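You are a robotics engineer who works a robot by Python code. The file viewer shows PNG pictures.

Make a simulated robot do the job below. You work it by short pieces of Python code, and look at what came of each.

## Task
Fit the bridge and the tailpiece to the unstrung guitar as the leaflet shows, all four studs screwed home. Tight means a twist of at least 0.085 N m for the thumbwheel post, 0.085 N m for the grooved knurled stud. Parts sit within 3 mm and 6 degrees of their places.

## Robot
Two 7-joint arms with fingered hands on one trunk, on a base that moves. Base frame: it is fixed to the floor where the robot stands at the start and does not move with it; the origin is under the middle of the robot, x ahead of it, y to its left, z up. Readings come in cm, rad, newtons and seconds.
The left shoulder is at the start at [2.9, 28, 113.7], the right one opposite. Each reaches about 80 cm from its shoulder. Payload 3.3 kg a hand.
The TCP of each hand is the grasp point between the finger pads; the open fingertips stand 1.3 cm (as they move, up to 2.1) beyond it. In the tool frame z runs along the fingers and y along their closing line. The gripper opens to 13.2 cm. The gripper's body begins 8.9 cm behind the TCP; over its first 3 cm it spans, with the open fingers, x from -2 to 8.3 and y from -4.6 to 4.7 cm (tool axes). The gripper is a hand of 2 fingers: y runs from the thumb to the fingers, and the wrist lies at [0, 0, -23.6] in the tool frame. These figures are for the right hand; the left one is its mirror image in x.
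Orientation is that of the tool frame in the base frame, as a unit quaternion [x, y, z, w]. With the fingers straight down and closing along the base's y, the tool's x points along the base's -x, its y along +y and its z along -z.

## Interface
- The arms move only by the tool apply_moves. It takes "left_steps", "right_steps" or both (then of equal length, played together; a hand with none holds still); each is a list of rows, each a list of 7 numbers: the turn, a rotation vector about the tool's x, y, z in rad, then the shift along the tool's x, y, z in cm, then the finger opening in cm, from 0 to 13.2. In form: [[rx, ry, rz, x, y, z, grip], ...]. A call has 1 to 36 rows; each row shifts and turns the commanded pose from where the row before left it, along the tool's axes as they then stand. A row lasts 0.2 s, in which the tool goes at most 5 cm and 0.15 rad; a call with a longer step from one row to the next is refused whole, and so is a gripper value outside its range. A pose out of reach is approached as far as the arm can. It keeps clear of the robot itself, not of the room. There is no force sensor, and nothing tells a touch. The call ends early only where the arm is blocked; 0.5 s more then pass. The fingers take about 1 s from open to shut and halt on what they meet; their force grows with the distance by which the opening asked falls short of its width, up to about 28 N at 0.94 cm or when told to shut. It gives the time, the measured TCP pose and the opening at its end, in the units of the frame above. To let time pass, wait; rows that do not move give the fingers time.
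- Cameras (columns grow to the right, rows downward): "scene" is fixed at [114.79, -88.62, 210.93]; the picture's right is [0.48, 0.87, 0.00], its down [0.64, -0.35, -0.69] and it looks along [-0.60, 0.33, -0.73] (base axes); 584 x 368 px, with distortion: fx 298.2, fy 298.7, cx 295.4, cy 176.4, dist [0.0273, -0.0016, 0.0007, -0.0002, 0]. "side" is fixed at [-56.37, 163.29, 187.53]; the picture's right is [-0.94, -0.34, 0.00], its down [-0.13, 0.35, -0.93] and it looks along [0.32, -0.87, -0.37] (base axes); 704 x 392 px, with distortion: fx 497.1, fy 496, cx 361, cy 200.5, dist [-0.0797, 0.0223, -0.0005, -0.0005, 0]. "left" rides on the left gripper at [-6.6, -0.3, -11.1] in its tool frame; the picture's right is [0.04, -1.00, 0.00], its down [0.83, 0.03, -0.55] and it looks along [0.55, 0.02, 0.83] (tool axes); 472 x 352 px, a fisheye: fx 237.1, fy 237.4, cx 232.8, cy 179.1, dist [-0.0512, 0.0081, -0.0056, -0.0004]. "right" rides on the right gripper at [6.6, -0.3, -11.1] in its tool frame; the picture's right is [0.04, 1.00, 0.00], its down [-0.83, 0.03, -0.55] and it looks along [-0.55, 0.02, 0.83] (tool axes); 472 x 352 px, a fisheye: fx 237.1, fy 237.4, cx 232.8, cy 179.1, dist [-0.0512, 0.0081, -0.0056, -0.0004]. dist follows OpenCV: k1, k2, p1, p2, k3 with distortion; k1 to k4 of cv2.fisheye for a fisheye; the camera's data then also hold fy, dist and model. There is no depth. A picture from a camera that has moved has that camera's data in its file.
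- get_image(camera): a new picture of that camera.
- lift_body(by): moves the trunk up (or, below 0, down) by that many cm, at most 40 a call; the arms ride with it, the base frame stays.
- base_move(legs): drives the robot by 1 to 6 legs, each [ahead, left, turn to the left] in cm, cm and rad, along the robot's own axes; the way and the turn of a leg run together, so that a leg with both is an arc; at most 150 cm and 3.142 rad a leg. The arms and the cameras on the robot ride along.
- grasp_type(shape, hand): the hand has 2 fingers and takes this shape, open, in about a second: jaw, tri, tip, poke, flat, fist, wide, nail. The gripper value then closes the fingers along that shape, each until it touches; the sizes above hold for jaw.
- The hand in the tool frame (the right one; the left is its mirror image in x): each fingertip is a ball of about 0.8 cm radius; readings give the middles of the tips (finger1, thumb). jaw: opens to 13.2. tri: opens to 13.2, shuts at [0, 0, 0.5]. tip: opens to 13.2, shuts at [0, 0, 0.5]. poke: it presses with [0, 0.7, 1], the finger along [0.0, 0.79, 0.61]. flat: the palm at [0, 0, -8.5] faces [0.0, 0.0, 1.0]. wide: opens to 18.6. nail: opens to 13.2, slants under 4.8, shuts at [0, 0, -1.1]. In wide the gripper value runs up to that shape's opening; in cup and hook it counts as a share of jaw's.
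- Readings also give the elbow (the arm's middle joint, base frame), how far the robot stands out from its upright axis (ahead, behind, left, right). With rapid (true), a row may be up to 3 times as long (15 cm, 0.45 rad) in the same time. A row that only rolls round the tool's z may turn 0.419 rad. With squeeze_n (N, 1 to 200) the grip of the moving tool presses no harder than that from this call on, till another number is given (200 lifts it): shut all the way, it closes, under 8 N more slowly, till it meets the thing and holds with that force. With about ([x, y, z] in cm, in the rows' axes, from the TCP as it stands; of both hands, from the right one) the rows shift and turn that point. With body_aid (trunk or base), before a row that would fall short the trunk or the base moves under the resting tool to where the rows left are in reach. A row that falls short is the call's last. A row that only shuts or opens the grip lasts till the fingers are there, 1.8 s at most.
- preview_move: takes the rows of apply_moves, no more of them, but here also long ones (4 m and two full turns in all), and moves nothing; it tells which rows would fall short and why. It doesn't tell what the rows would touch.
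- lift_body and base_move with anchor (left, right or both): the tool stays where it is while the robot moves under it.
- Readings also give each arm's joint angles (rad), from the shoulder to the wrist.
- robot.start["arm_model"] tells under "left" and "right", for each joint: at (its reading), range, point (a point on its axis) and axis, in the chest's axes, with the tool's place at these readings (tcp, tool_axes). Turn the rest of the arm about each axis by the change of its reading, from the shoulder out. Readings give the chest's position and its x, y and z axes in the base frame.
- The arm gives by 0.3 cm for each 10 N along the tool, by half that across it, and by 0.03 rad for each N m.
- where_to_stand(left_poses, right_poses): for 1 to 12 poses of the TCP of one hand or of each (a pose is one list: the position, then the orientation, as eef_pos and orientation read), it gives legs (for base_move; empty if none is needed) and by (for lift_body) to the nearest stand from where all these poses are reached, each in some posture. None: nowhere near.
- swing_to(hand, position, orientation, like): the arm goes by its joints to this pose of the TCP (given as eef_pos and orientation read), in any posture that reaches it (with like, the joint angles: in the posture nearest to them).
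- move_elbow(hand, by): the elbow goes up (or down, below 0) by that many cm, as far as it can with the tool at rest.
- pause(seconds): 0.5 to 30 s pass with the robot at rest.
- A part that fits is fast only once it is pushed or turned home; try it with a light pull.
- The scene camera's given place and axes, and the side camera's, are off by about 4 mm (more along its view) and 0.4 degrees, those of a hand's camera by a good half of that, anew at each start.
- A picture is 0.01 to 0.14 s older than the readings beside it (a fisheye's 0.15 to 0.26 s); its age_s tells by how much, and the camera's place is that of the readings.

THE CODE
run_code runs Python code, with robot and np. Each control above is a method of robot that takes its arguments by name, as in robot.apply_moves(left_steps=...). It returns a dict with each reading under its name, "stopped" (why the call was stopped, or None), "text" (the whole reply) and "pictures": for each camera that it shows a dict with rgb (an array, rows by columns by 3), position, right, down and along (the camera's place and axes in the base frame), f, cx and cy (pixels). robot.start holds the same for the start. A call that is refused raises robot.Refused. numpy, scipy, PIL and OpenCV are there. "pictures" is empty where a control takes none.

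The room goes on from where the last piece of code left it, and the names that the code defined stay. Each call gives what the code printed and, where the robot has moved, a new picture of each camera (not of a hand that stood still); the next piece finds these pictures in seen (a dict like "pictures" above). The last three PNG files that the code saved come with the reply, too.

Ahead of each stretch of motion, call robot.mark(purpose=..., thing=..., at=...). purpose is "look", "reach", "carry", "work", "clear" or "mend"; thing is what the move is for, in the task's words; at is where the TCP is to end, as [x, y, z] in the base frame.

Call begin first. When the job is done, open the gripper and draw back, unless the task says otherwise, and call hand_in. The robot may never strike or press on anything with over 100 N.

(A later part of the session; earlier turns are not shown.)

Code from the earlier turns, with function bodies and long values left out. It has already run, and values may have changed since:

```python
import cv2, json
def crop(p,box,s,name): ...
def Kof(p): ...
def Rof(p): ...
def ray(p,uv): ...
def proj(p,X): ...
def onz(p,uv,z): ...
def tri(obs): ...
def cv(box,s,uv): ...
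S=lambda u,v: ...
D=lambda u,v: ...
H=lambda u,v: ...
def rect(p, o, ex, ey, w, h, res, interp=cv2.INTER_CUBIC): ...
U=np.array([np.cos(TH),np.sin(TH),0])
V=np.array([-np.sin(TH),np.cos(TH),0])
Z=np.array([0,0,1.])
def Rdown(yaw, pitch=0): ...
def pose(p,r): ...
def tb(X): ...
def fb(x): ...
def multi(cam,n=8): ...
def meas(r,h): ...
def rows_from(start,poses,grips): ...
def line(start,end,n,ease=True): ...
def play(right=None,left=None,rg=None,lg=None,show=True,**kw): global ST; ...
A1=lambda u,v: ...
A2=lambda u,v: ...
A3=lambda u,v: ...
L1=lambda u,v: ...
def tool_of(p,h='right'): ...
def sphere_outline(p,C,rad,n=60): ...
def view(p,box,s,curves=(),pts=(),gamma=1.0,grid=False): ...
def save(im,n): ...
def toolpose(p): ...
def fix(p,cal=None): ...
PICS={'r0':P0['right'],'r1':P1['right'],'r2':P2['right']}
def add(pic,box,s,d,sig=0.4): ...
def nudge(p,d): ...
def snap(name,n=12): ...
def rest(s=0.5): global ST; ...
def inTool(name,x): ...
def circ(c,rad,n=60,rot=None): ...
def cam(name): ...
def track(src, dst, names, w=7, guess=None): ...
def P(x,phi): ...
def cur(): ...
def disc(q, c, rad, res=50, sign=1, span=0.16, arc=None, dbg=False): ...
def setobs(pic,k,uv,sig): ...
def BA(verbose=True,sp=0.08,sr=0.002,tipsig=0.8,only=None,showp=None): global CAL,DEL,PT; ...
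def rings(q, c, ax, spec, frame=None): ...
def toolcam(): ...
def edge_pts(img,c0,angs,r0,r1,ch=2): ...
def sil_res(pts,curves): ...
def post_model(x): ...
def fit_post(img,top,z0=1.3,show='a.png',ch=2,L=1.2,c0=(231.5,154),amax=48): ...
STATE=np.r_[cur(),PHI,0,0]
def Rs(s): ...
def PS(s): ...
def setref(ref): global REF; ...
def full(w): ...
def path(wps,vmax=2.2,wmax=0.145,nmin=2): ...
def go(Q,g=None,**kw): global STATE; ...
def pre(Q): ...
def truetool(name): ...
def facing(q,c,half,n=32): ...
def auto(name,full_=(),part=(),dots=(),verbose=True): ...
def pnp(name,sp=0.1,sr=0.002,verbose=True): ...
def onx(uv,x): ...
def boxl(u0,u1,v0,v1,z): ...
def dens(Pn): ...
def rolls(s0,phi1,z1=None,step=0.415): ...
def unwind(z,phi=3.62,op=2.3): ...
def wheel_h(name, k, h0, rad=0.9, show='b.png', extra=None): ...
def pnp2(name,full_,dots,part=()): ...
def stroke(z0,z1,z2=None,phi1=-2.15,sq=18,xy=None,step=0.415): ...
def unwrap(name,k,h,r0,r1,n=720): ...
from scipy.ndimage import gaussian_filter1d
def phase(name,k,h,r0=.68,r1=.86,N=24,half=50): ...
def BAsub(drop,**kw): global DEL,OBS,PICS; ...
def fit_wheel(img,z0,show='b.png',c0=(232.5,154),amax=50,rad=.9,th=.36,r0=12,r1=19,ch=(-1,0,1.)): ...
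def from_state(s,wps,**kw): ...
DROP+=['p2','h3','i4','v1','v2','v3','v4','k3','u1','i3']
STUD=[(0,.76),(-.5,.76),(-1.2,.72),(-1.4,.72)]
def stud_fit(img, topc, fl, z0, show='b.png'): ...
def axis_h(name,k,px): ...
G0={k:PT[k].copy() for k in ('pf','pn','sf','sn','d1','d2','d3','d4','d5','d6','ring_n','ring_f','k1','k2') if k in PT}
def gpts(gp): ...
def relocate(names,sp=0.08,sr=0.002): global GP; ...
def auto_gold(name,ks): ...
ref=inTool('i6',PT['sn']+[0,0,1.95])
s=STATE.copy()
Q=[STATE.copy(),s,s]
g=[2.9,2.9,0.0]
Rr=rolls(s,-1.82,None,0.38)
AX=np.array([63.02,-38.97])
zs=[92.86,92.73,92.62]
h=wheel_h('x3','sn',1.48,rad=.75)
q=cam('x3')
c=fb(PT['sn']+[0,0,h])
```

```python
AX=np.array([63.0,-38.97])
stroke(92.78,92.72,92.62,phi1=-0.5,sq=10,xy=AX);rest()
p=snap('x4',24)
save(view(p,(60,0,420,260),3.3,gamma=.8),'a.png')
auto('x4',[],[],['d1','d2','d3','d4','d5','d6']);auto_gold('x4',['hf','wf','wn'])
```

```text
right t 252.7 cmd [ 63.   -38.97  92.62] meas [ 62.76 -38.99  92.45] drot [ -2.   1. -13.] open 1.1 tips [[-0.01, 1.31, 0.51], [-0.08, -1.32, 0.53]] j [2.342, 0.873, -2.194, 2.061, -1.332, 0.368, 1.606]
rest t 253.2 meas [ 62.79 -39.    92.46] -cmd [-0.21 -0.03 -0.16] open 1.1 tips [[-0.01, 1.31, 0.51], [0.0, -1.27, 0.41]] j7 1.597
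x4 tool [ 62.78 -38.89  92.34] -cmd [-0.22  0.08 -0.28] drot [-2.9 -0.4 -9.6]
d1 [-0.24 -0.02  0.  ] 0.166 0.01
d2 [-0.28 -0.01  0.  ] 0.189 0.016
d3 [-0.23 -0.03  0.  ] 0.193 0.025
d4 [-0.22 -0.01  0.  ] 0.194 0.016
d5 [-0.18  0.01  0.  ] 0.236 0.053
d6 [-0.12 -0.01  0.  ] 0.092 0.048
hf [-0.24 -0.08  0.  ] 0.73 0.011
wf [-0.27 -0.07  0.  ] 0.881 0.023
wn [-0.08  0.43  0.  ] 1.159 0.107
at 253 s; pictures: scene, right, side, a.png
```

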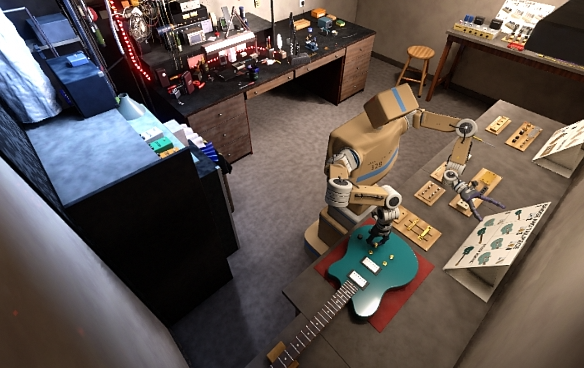

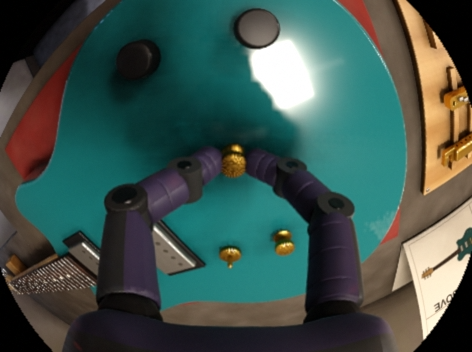

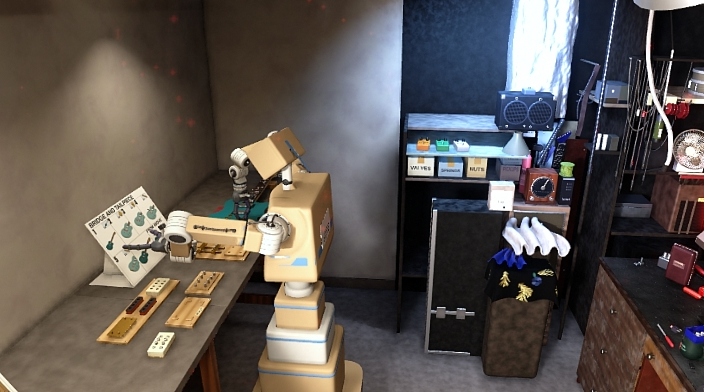

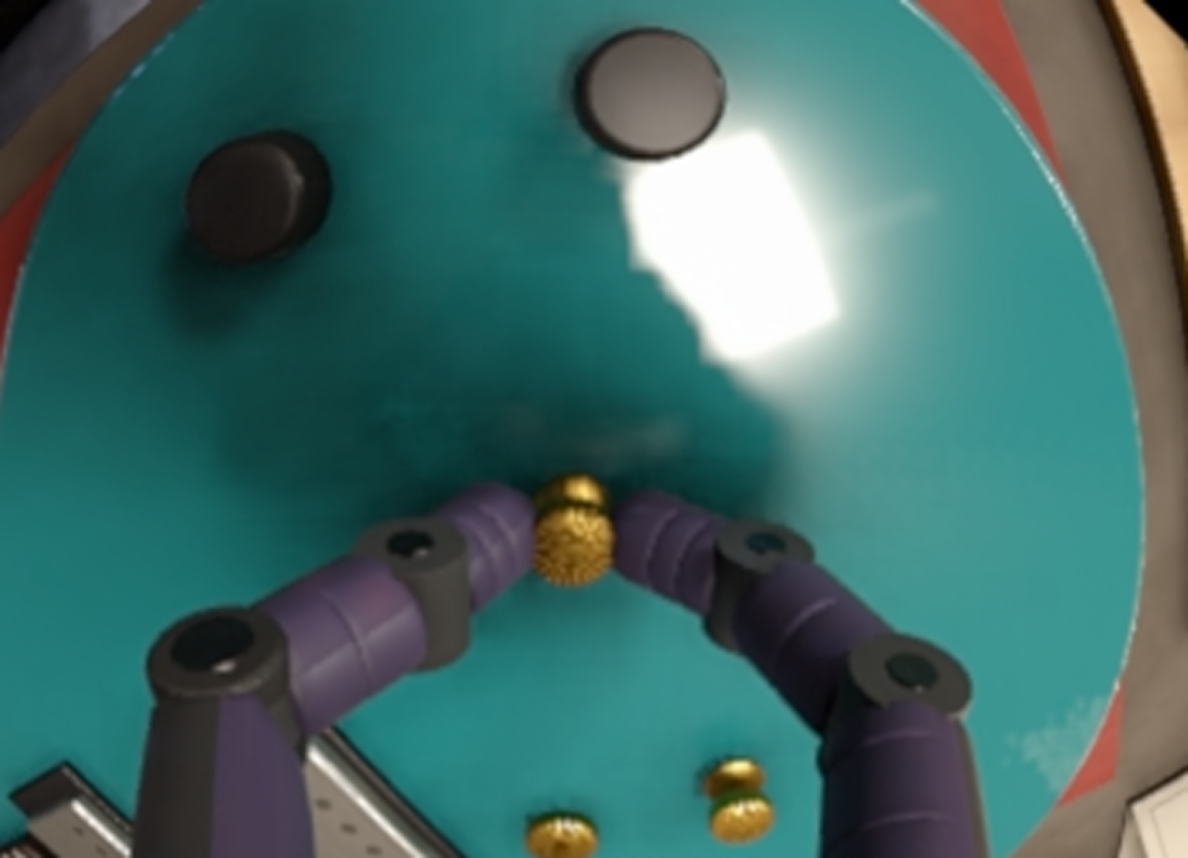

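```python
def phase2(name,k,h,r0=.55,r1=.72,N=24):
    out=[]
    q=cam(name);im=unwrap(name,k,h,r0,r1).astype(float).mean(2).mean(0)
    th=np.linspace(0,2*np.pi,720,endpoint=False);a=facing(q,PT[k],0,1)[0]
    hp=im-gaussian_filter1d(im,15,mode='wrap')
    for a0 in (a,a+np.pi):
        d=np.angle(np.exp(1j*(th-a0)));w=np.where(np.abs(d)<1.0,np.cos(d*np.pi/2)**2,0)
        z=(hp*w*np.exp(1j*N*th)).sum()/w.sum();out+=[round(float(np.angle(z)/N),3),round(float(abs(z)),1)]
    return out
pnp('x4');print(inTool('x4',PT['sn']+[0,0,1.42]),axis_h('x4','sn',cv((60,0),3.3,(573,546))));print(phase2('x4','sn',1.42))
s=STATE.copy()
r=go([s,s,s+[0,0,0,-.13,0,0],s+[0,0,0,-.26,0,0],s+[0,0,0,-.393,0,0]],squeeze_n=17);rest()
p=snap('x5',24);auto('x5',[],[],['d1','d2'],verbose=False);auto_gold('x5',['hf','wf']);pnp('x5');print(phase2('x5','sn',1.42))
save(np.hstack([view(PICS[k],(202,130,262,190),9,gamma=.6) for k in ('x4','x5')]),'b.png')
ims=[cv2.resize(np.roll(unwrap(k,'sn',1.42,.35,.78),0,1),None,fx=1.8,fy=3) for k in ('x4','x5')]
save(np.vstack(ims),'a.png')
```

```text
x4 6 pts cost 3.9 ref true [ 62.93 -38.79  92.42] true-cmd [-0.07  0.18 -0.2 ] drot [-3.4 -0.7 -8.7]
[-0.04  0.05  0.07] [0.01 0.01 1.32]
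[0.108, 3.2, -0.082, 2.4]
right t 254.5 cmd [ 63.   -38.97  92.62] meas [ 62.8  -39.01  92.43] drot [-2. -3. -7.] open 1.13 tips [[-0.01, 1.31, 0.51], [0.0, -1.27, 0.41]] j [2.347, 0.874, -2.192, 2.063, -1.333, 0.368, 1.993]
rest t 255.0 meas [ 62.79 -39.    92.43] -cmd [-0.21 -0.03 -0.19] open 1.13 tips [[-0.01, 1.31, 0.51], [0.0, -1.27, 0.41]] j7 1.99
x5 tool [ 62.82 -38.87  92.26] -cmd [-0.18  0.1  -0.36] drot [-2.  -3.2 -5.3]
hf [-0.27 -0.03  0.  ] 1.086 0.088
wf [-0.29  0.02  0.  ] 0.876 0.027
x5 3 pts cost 2.7 ref true [ 62.98 -38.81  92.39] true-cmd [-0.02  0.16 -0.23] drot [-2.5 -3.5 -4.7]
[0.073, 5.3, -0.082, 1.2]
at 255 s; pictures: scene, right, side, b.png, a.png
```

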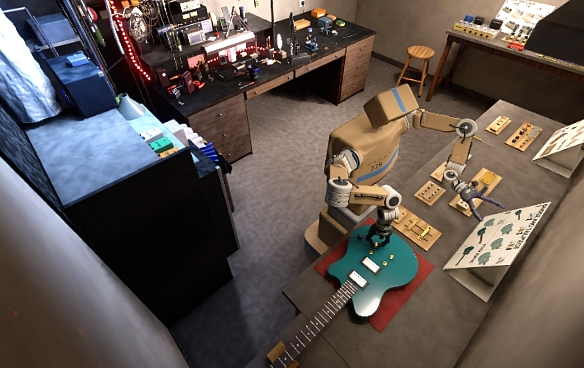

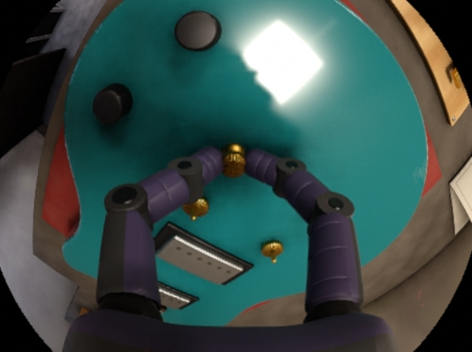

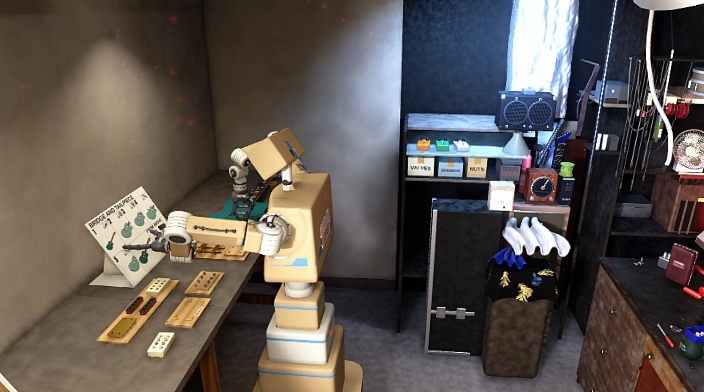

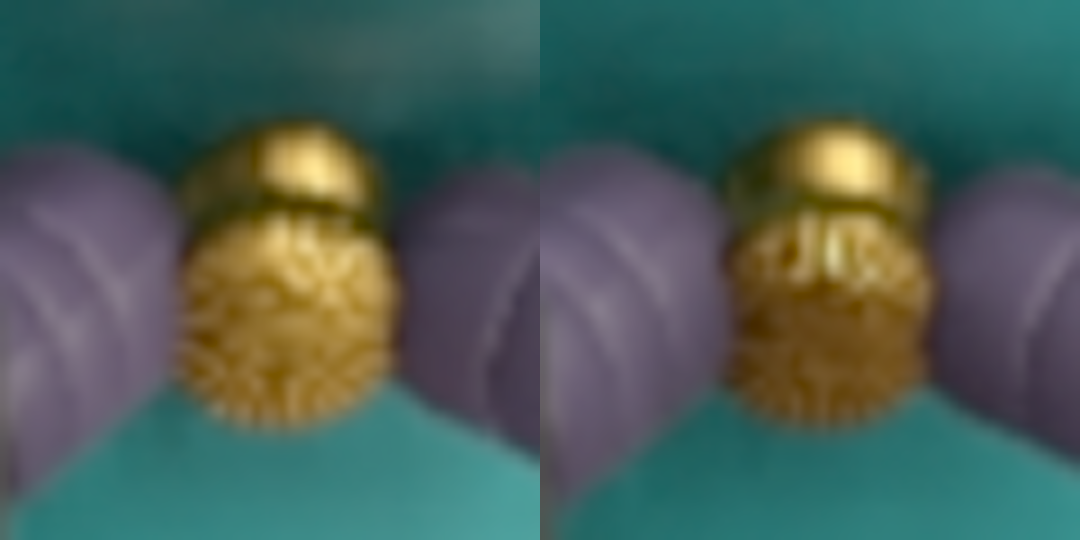

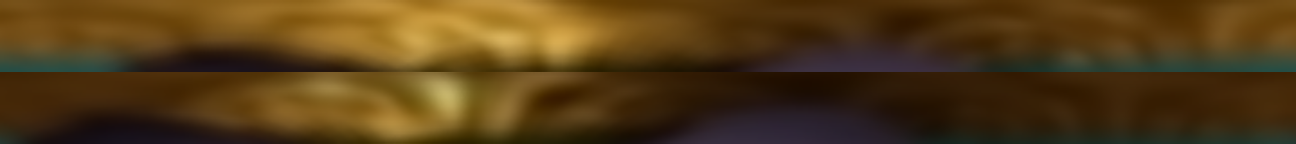

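```python
s=STATE.copy()
r=go([s+[0,0,0,-.13,0,0],s+[0,0,0,-.26,0,0],s+[0,0,0,-.393,0,0]]);rest()
p=snap('x6',24);auto('x6',[],[],['d1','d2','d3','d4','d5','d6'],verbose=False);auto_gold('x6',['wf','wn']);pnp('x6')
auto('x5',[],[],['d1','d2','d3','d4','d5','d6'],verbose=False);pnp('x5')
for k in ('x5','x6'): print(phase2(k,'sn',1.38),wheel_h(k,'sn',1.4,rad=.75))
save(np.hstack([view(PICS[k],(202,130,262,190),9,gamma=.6) for k in ('x5','x6')]),'b.png')
ims=[cv2.resize(np.roll(unwrap(k,'sn',1.38,.35,.78),0,1),None,fx=1.8,fy=3) for k in ('x5','x6')]
save(np.vstack(ims),'a.png')
```

```text
right t 256.0 cmd [ 63.   -38.97  92.62] meas [ 62.8  -39.01  92.47] drot [ 3. -6. -6.] open 1.12 tips [[-0.01, 1.31, 0.51], [0.0, -1.27, 0.41]] j [2.321, 0.888, -2.15, 2.058, -1.363, 0.365, 2.377]
rest t 256.5 meas [ 62.79 -39.01  92.48] -cmd [-0.21 -0.04 -0.14] open 1.08 tips [[-0.01, 1.31, 0.51], [0.0, -1.27, 0.41]] j7 2.379
x6 tool [ 62.85 -38.83  92.32] -cmd [-0.15  0.14 -0.3 ] drot [  1.   -0.5 -10.9]
wf [-0.11  0.04  0.  ] 0.943 0.079
wn [-0.18  0.    0.  ] 0.881 0.048
x6 6 pts cost 3.7 ref true [ 62.99 -38.81  92.41] true-cmd [-0.01  0.16 -0.21] drot [  0.8  -0.5 -10.2]
x5 7 pts cost 3.6 ref true [ 62.96 -38.78  92.4 ] true-cmd [-0.04  0.19 -0.22] drot [ -3.2  -3.3 388.2]
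x5 top height 1.699 side offset [0.01 0.01] r 0.586 rms 0.022
[0.073, 5.3, -0.082, 1.2] 1.6988226548853618
x6 top height 1.768 side offset [-0.01 -0.  ] r 0.58 rms 0.028
[0.043, 7.5, 0.064, 0.0] 1.7676205077580107
at 256 s; pictures: scene, right, left, side, b.png, a.png
```

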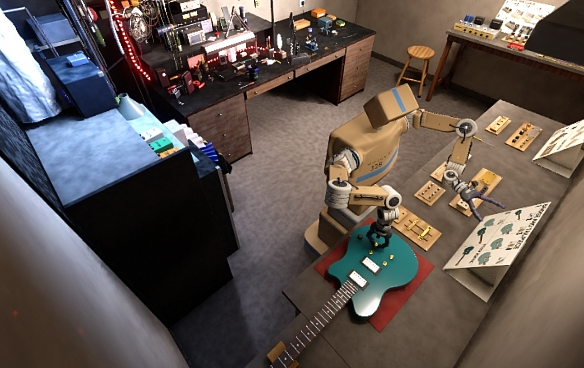

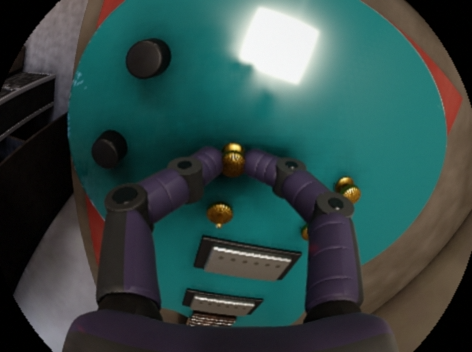

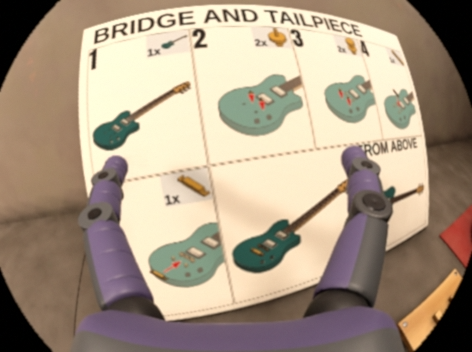

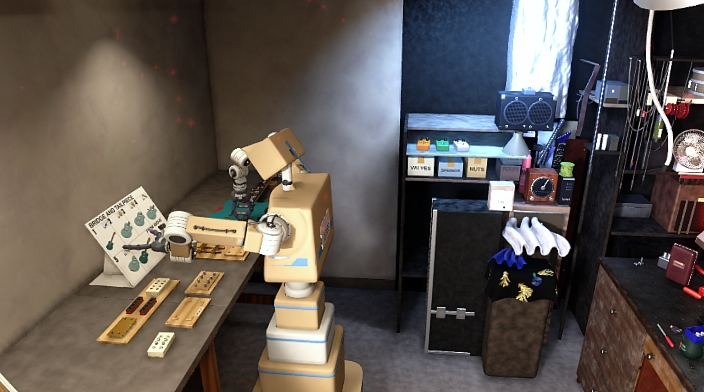

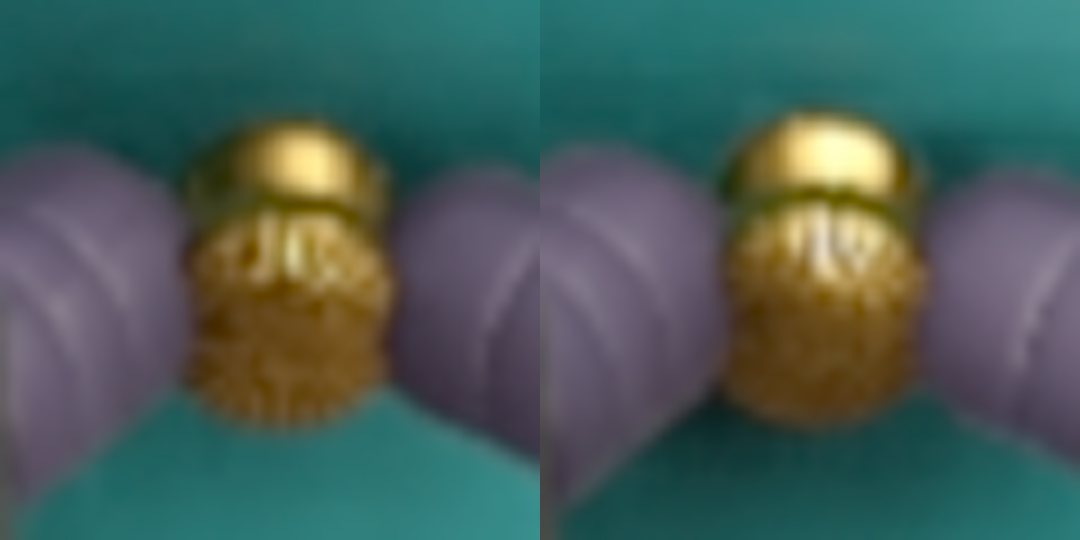

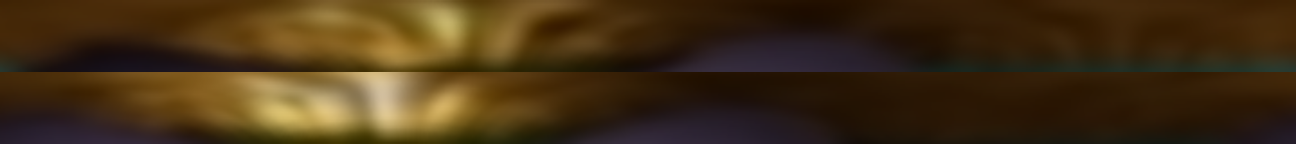

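```python
ims=[]
from scipy.ndimage import gaussian_filter
for k in ('x4','x5','x6'):
    p=PICS[k] if k!='x6' else multi('right',60)
    g=p['rgb'].astype(float)[...,0];hp=(g-gaussian_filter(g,1.5))/(gaussian_filter(g,1.5)+10)
    im={'rgb':np.repeat(np.clip(128+hp*700,0,255).astype(np.uint8)[...,None],3,2)}
    ims.append(np.vstack([view(im,(218,148,250,181),13),view(p,(218,148,250,181),13,gamma=.7)]))
save(np.hstack(ims),'a.png')
```

```text
at 256 s; pictures: a.png
```

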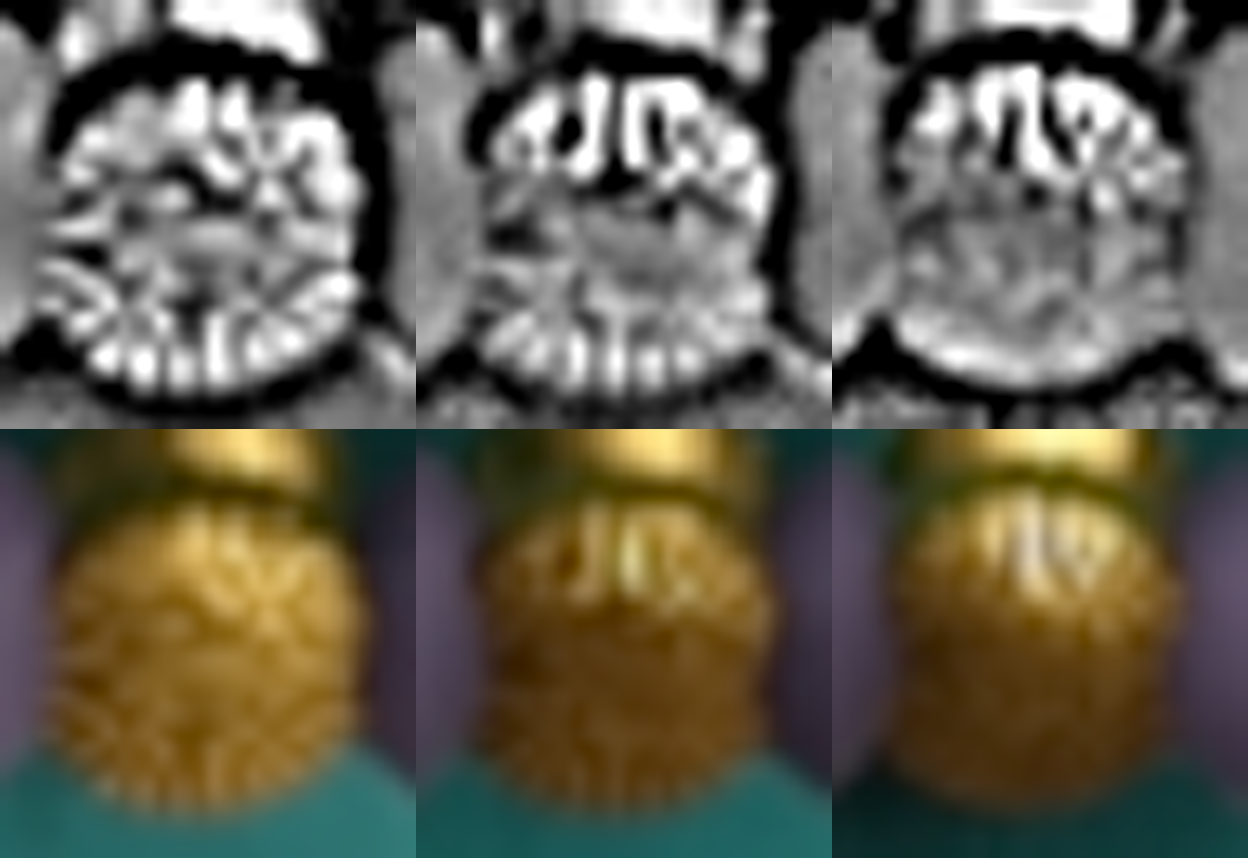

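```python
a=view(PICS['h4'],(0,10,70,110),8,gamma=.8);b=view(PICS['k3'],(0,140,70,240),8,gamma=.8)
save(np.hstack([a,b]),'a.png')
ims=[]
for nm in ('r2','r3','r5'):
    q=cam(nm);ims.append(rect(q,fb([68.8,-8.9,88.84]),-V,-U,10.6,2.8,110))
save(np.vstack(ims),'b.png')
ims=[]
for nm in ('r1','r2','r5'):
    q=cam(nm);ims.append(rect(q,fb([76.2,-8.2,88.3]),-V,-U,12,3.8,100))
save(np.vstack(ims),'c.png')
```

```text
at 256 s; pictures: a.png, b.png, c.png
```

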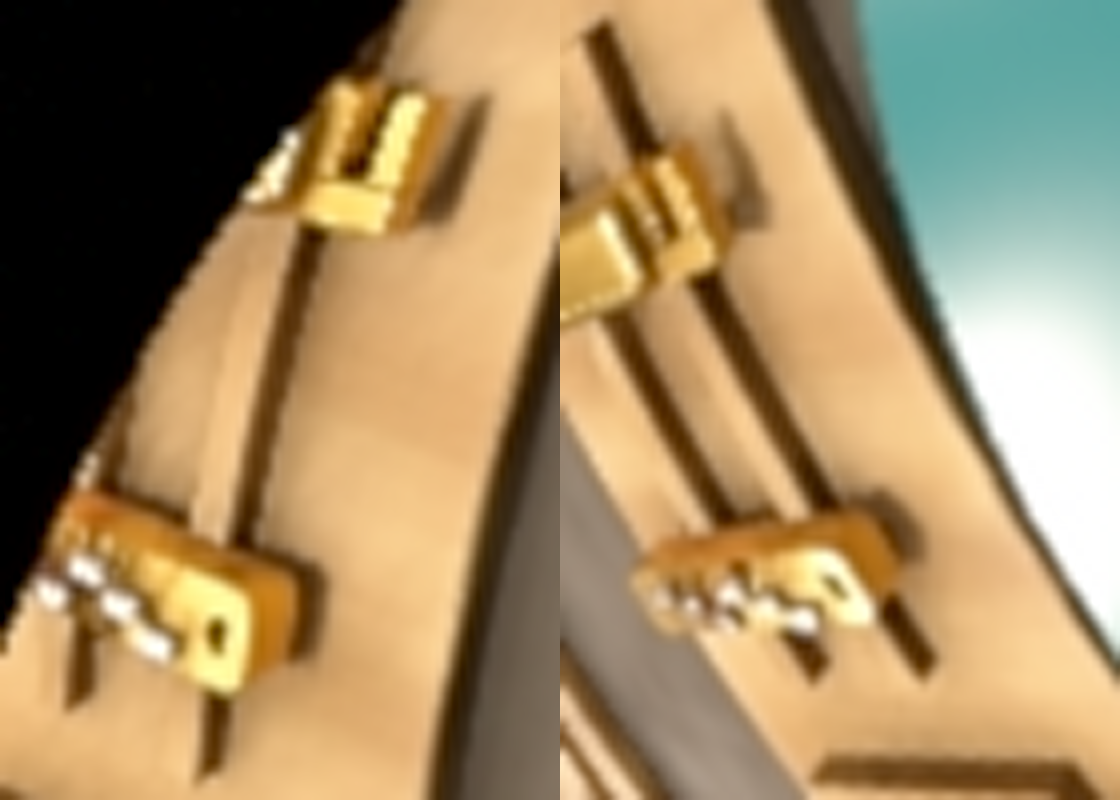

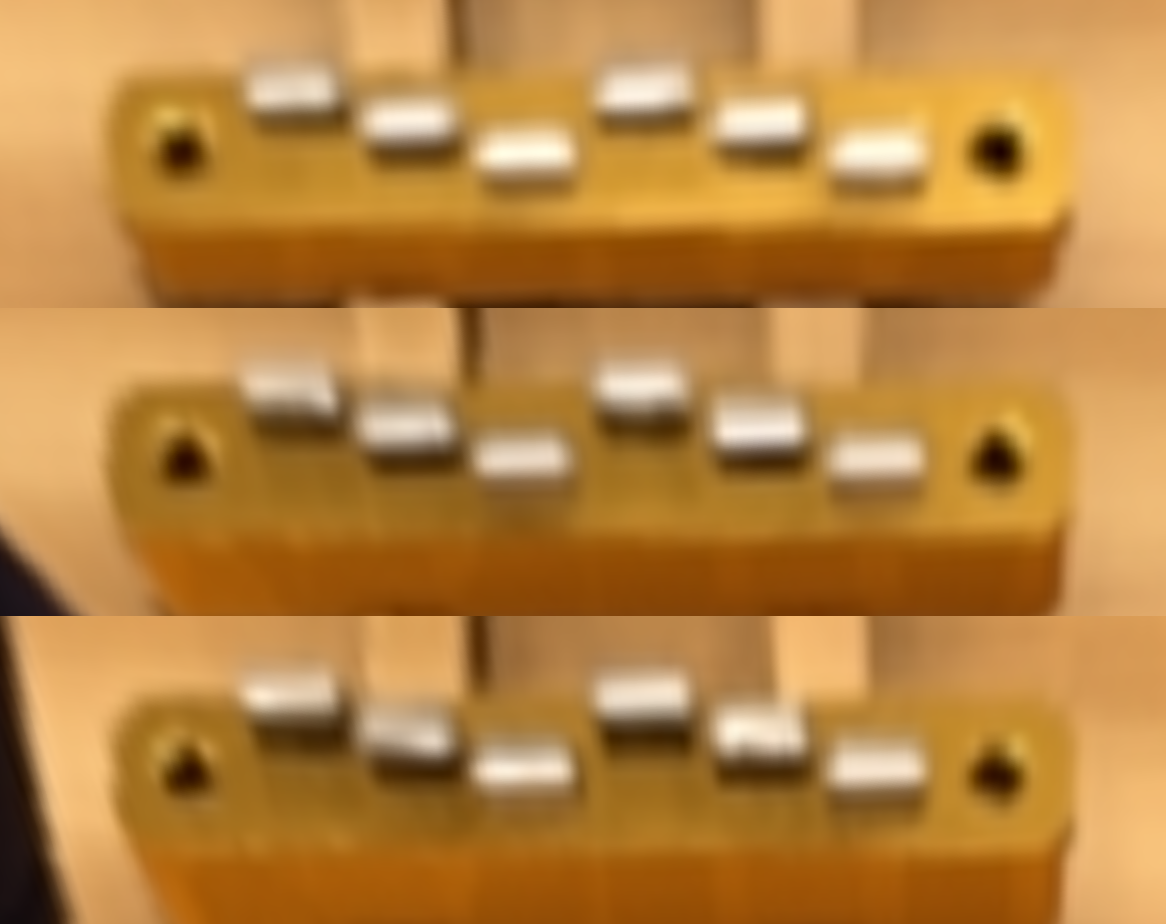

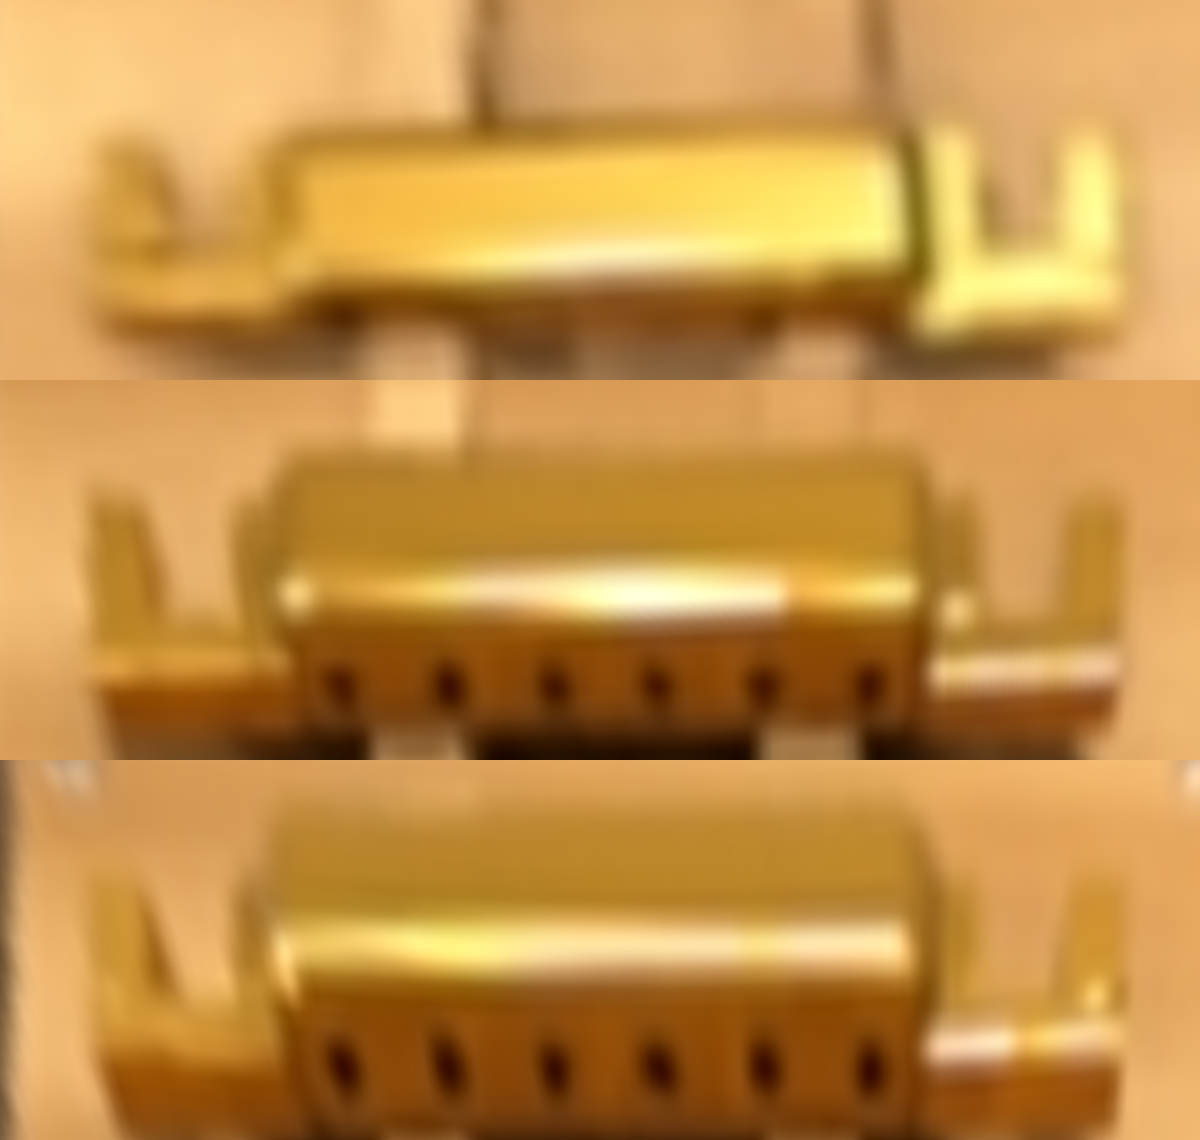

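```python
robot.mark(purpose="reach",thing="bridge",at=[float(a) for a in fb([67.43,-14.27,88.85])])
s=STATE.copy()
Q=[s]+from_state(s,[(s[0],s[1],93.7,s[3]+.02),(s[0]+0.1,s[1]+0.7,95.1,s[3]+.15),(64.3,-31.5,96,-0.4),(66.9,-17.3,94.3,1.2),(67.48,-14.35,91.3,np.pi/2)],vmax=3.5)
print(len(Q))
r=go(Q,g=2.8);rest()
p=snap('b1',16)
save(view(p,(100,20,400,300),3.6,gamma=.8),'a.png')
```

```text
23
right t 262.2 cmd [ 67.48 -14.35  91.3 ] meas [ 67.57 -14.15  91.12] drot [-2.  3. -6.] open 2.81 tips [[-0.02, 2.15, 0.54], [-0.01, -2.25, 0.48]] j [2.255, 0.035, -2.208, 1.682, -0.899, 0.572, 0.072]
rest t 262.7 meas [ 67.58 -14.13  91.02] -cmd [ 0.1   0.22 -0.28] open 2.81 tips [[-0.02, 2.15, 0.54], [-0.01, -2.25, 0.48]] j7 0.072
b1 tool [ 67.64 -14.17  91.09] -cmd [ 0.16  0.18 -0.21] drot [-0.6  4.  -7.7]
at 263 s; pictures: scene, right, side, a.png
```

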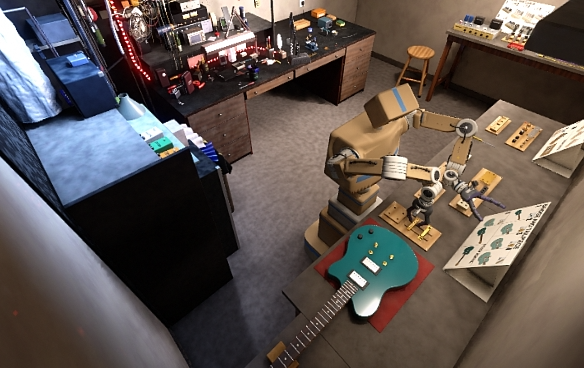

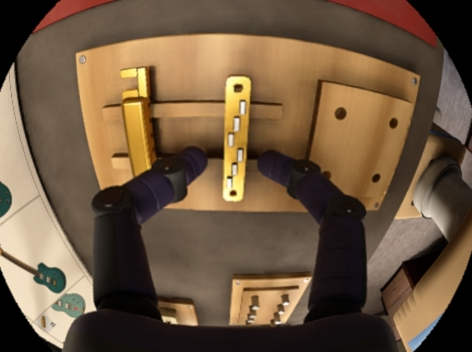

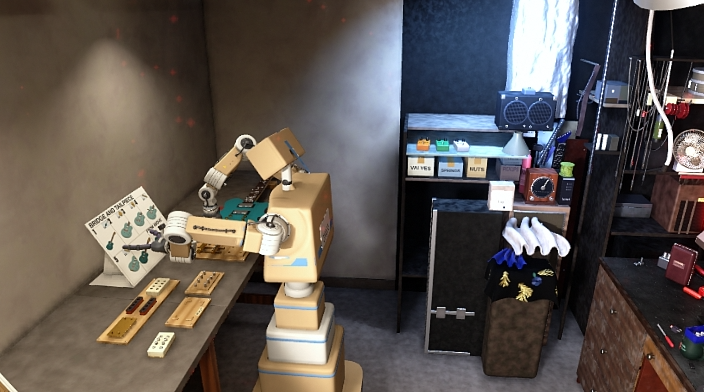

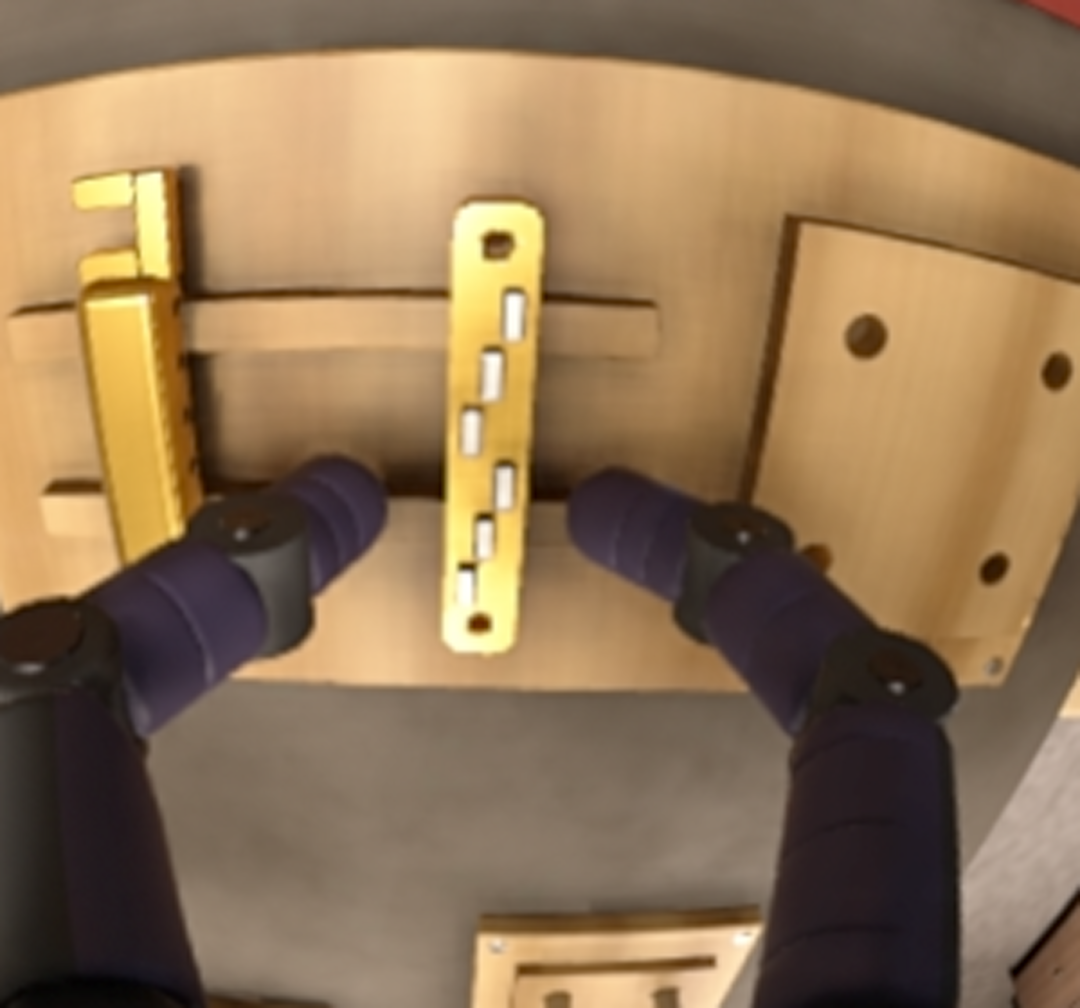

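```python
add('b1',(100,20),3.6,{'bh_r':(497,244),'bh_l':(479,623),'hole_fr':(867,336),'hole_nl':(993,568),'scr_nl':(994,666),'blk_fr':(801,221),
  'sd1':(513,316),'sd2':(491,375),'sd3':(471,432),'sd4':(504,487),'sd5':(484,538),'sd6':(466,587)},0.3)
add('r2',(180,150),8,{'sd1':(306,371),'sd2':(400,395),'sd3':(492,417),'sd4':(590,382),'sd5':(681,404),'sd6':(767,425)},0.3)
add('r3',(190,170),8,{'sd1':(307,450),'sd2':(412,473),'sd3':(512,497),'sd4':(624,457),'sd5':(719,478),'sd6':(811,499)},0.3)
add('s1',(100,0),4,{'sd1':(65,642),'sd2':(98,690)},0.4)
post_shift=[k for k in PICS if k[0] in 'wx' and k not in ('w1','w2')]+['h6','h7','i6']
DROP2=DROP+post_shift+['s2','s4','h4','h5','i5','w1','w2']
PTg={k:PT[k].copy() for k in G0}
PTo=dict(PT)
BAsub(DROP2,only=['bh_l','bh_r','sd1','sd2','sd3','sd4','sd5','sd6','pf','sn'],showp=['b1'])
for k,v in PTo.items(): PT.setdefault(k,v)
PT.update(PTg)
t,r_=truetool('b1');print('true-cmd',tb(t)-STATE[:3]);print(inTool('b1',PT['bh_r']),inTool('b1',PT['bh_l']))
q=cam('b1');m=(PT['bh_l']+PT['bh_r'])/2
ims=[]
for nm,box,s in (('r5',(195,215,325,262),9),('c1',(150,240,200,295),7),('s1',(88,125,135,180),7)):
    q=cam(nm)
    cs=[proj(q,dens(boxl(m[0]-.72,m[0]+.72,m[1]-4.4,m[1]+4.4,m[2]))),(proj(q,dens(boxl(m[0]-.72,m[0]+.72,m[1]-4.4,m[1]+4.4,m[2]-1.0))),(0,255,255))]
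    ims.append(view(q,box,s,cs,gamma=.8))
save(ims[0],'a.png');save(np.hstack(ims[1:]),'b.png')
```

```text
cost 67.8 cal [-0.122, 0.038, 0.01] [-0.72 -0.42  0.01] sd [0.03 0.03 0.05] [1.32 1.55 1.55]
b1 d [0.   0.03 0.06] [ 0.69  0.84 -0.77] rms 0.1 max 0.22
tips [-0.03 -0.03  0.19 -0.09  0.25  0.54 -0.89 -0.24]
bh_l [ 67.48 -10.58  88.8 ] [0.04 0.04 0.07]
bh_r [ 67.44 -17.98  88.82] [0.04 0.03 0.06]
pf [ 71.56 -43.25  90.9 ] [0.04 0.04 0.07]
sd1 [ 67.15 -16.87  89.12] [0.04 0.03 0.07]
sd2 [ 67.46 -15.83  89.1 ] [0.04 0.03 0.07]
sd3 [ 67.75 -14.79  89.1 ] [0.04 0.03 0.07]
sd4 [ 67.16 -13.75  89.12] [0.04 0.04 0.07]
sd5 [ 67.46 -12.7   89.1 ] [0.04 0.04 0.07]
sd6 [ 67.75 -11.66  89.12] [0.04 0.04 0.07]
sn [ 63.79 -38.73  90.92] [0.03 0.03 0.06]
true-cmd [ 0.16  0.21 -0.15]
[3.84 0.15 2.33] [-3.56  0.18  2.35]
at 263 s; pictures: a.png, b.png
```

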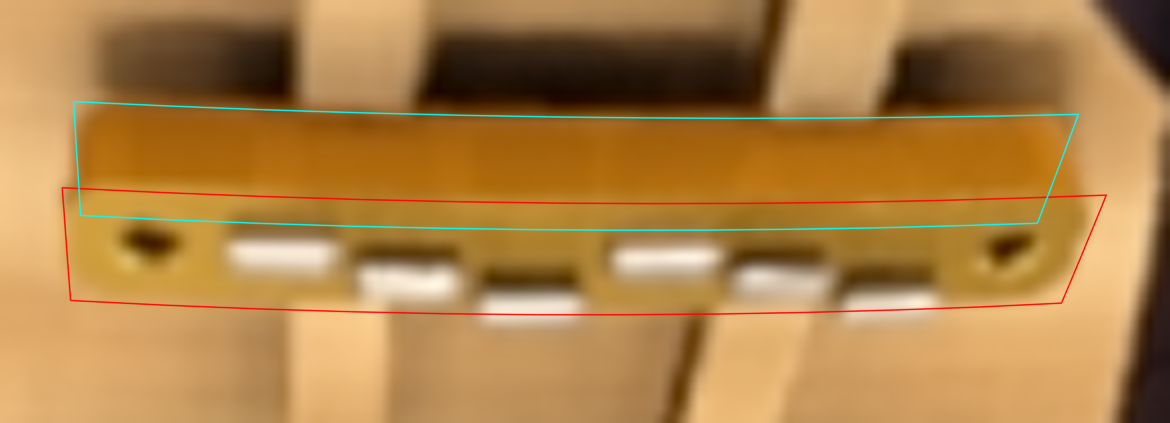

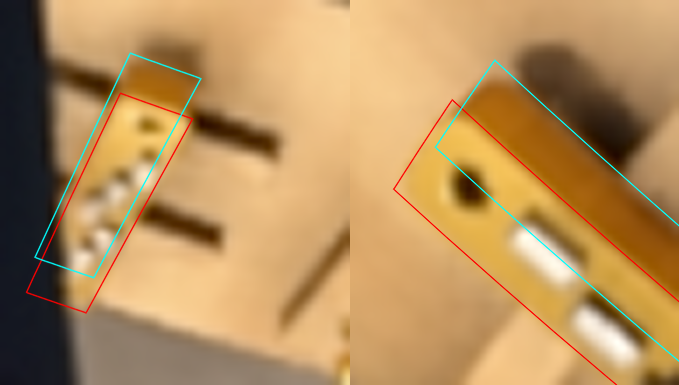

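```python
tg=(67.27,-14.51,88.98)
Q=list(path([(tg[0],tg[1],90.2),tg],vmax=0.9))
n=len(Q);Q+=[Q[-1]]*3
r=go(Q,g=[2.8]*(n-1)+[2.4,1.95,1.5,0.0],squeeze_n=14);rest()
p=snap('b2',16)
save(view(p,(160,70,310,240),6,gamma=.8),'a.png')
```

```text
right t 265.9 cmd [ 67.27 -14.51  88.98] meas [ 67.38 -14.5   88.71] drot [-1.  4. -7.] open 1.53 tips [[0.06, 1.17, 0.43], [-0.03, -1.4, 0.28]] j [2.201, 0.038, -2.222, 1.7, -0.883, 0.504, 0.082]
rest t 266.4 meas [ 67.38 -14.51  88.71] -cmd [ 0.11 -0.   -0.27] open 1.53 tips [[0.06, 1.17, 0.43], [-0.03, -1.4, 0.28]] j7 0.082
b2 tool [ 67.45 -14.48  88.73] -cmd [ 0.18  0.03 -0.25] drot [-0.3  2.2 -6.4]
at 266 s; pictures: scene, right, side, a.png
```

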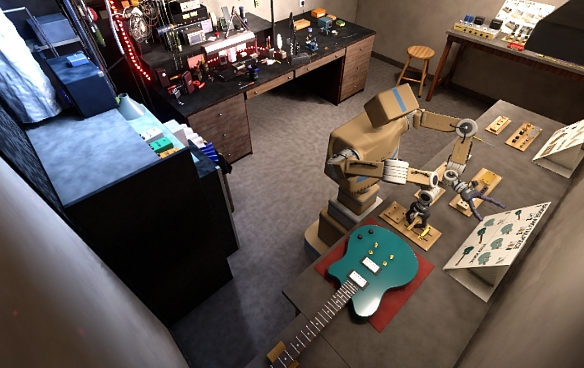

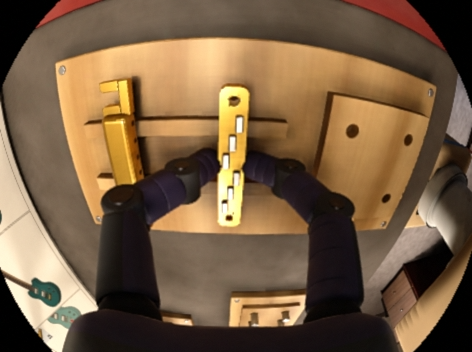

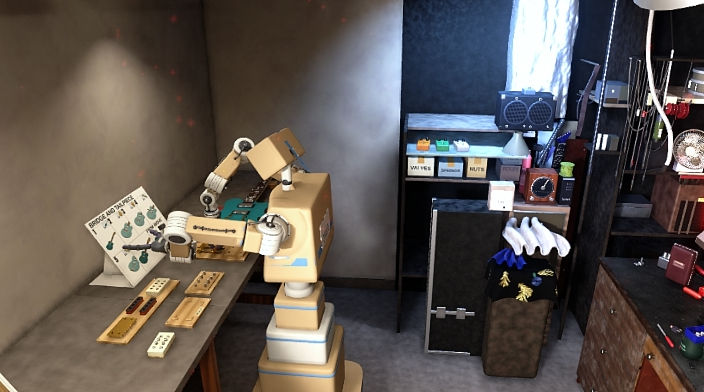

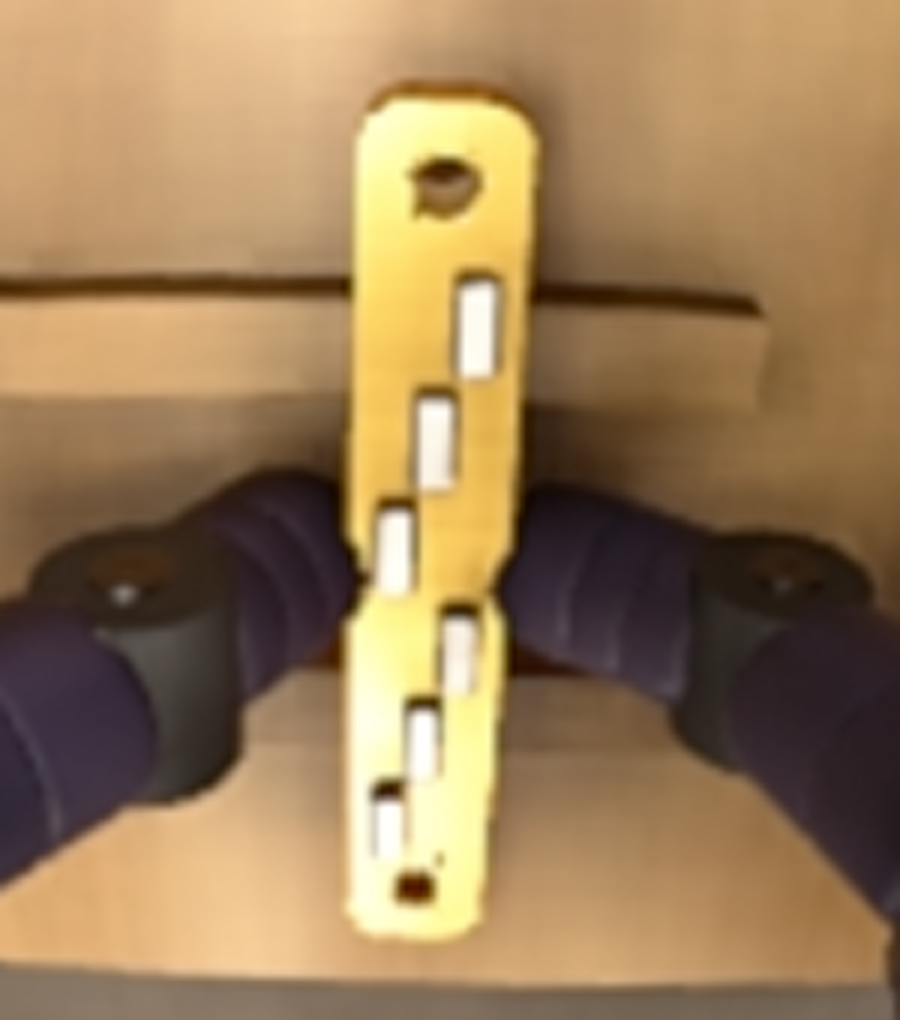

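```python
robot.mark(purpose="carry",thing="bridge",at=[float(a) for a in fb([67.22,-43.13,92.4])])
s=STATE.copy()
Q=path([(s[0],s[1],s[2]+1.0,s[3]),(s[0],s[1]-0.3,s[2]+3.0,s[3]-.04),(s[0],-18.5,94.8,1.3),(67.3,-28,96.2,0.7),(67.25,-38.5,96.0,0.12),(67.2,-41.3,95.2,0.035)],vmax=2.6)
print(len(Q))
r=go(Q);rest()
p=snap('b3',24)
save(view(p,(110,30,370,290),4.2,gamma=.8),'a.png')
save(view(p,(160,70,310,240),6,gamma=.8),'b.png')
```

```text
15
right t 270.5 cmd [ 67.2 -41.3  95.2] meas [ 67.03 -41.34  94.76] drot [ -3.  -6. -10.] open 1.53 tips [[0.07, 1.17, 0.38], [0.05, -1.24, 0.27]] j [2.395, 0.782, -2.299, 1.794, -1.325, 0.473, 0.853]
rest t 271.0 meas [ 67.03 -41.34  94.75] -cmd [-0.17 -0.04 -0.45] open 1.53 tips [[0.07, 1.17, 0.38], [0.05, -1.24, 0.27]] j7 0.852
b3 tool [ 67.08 -41.12  95.  ] -cmd [-0.12  0.18 -0.2 ] drot [  0.6  -5.6 -11. ]
at 271 s; pictures: scene, right, side, a.png, b.png
```

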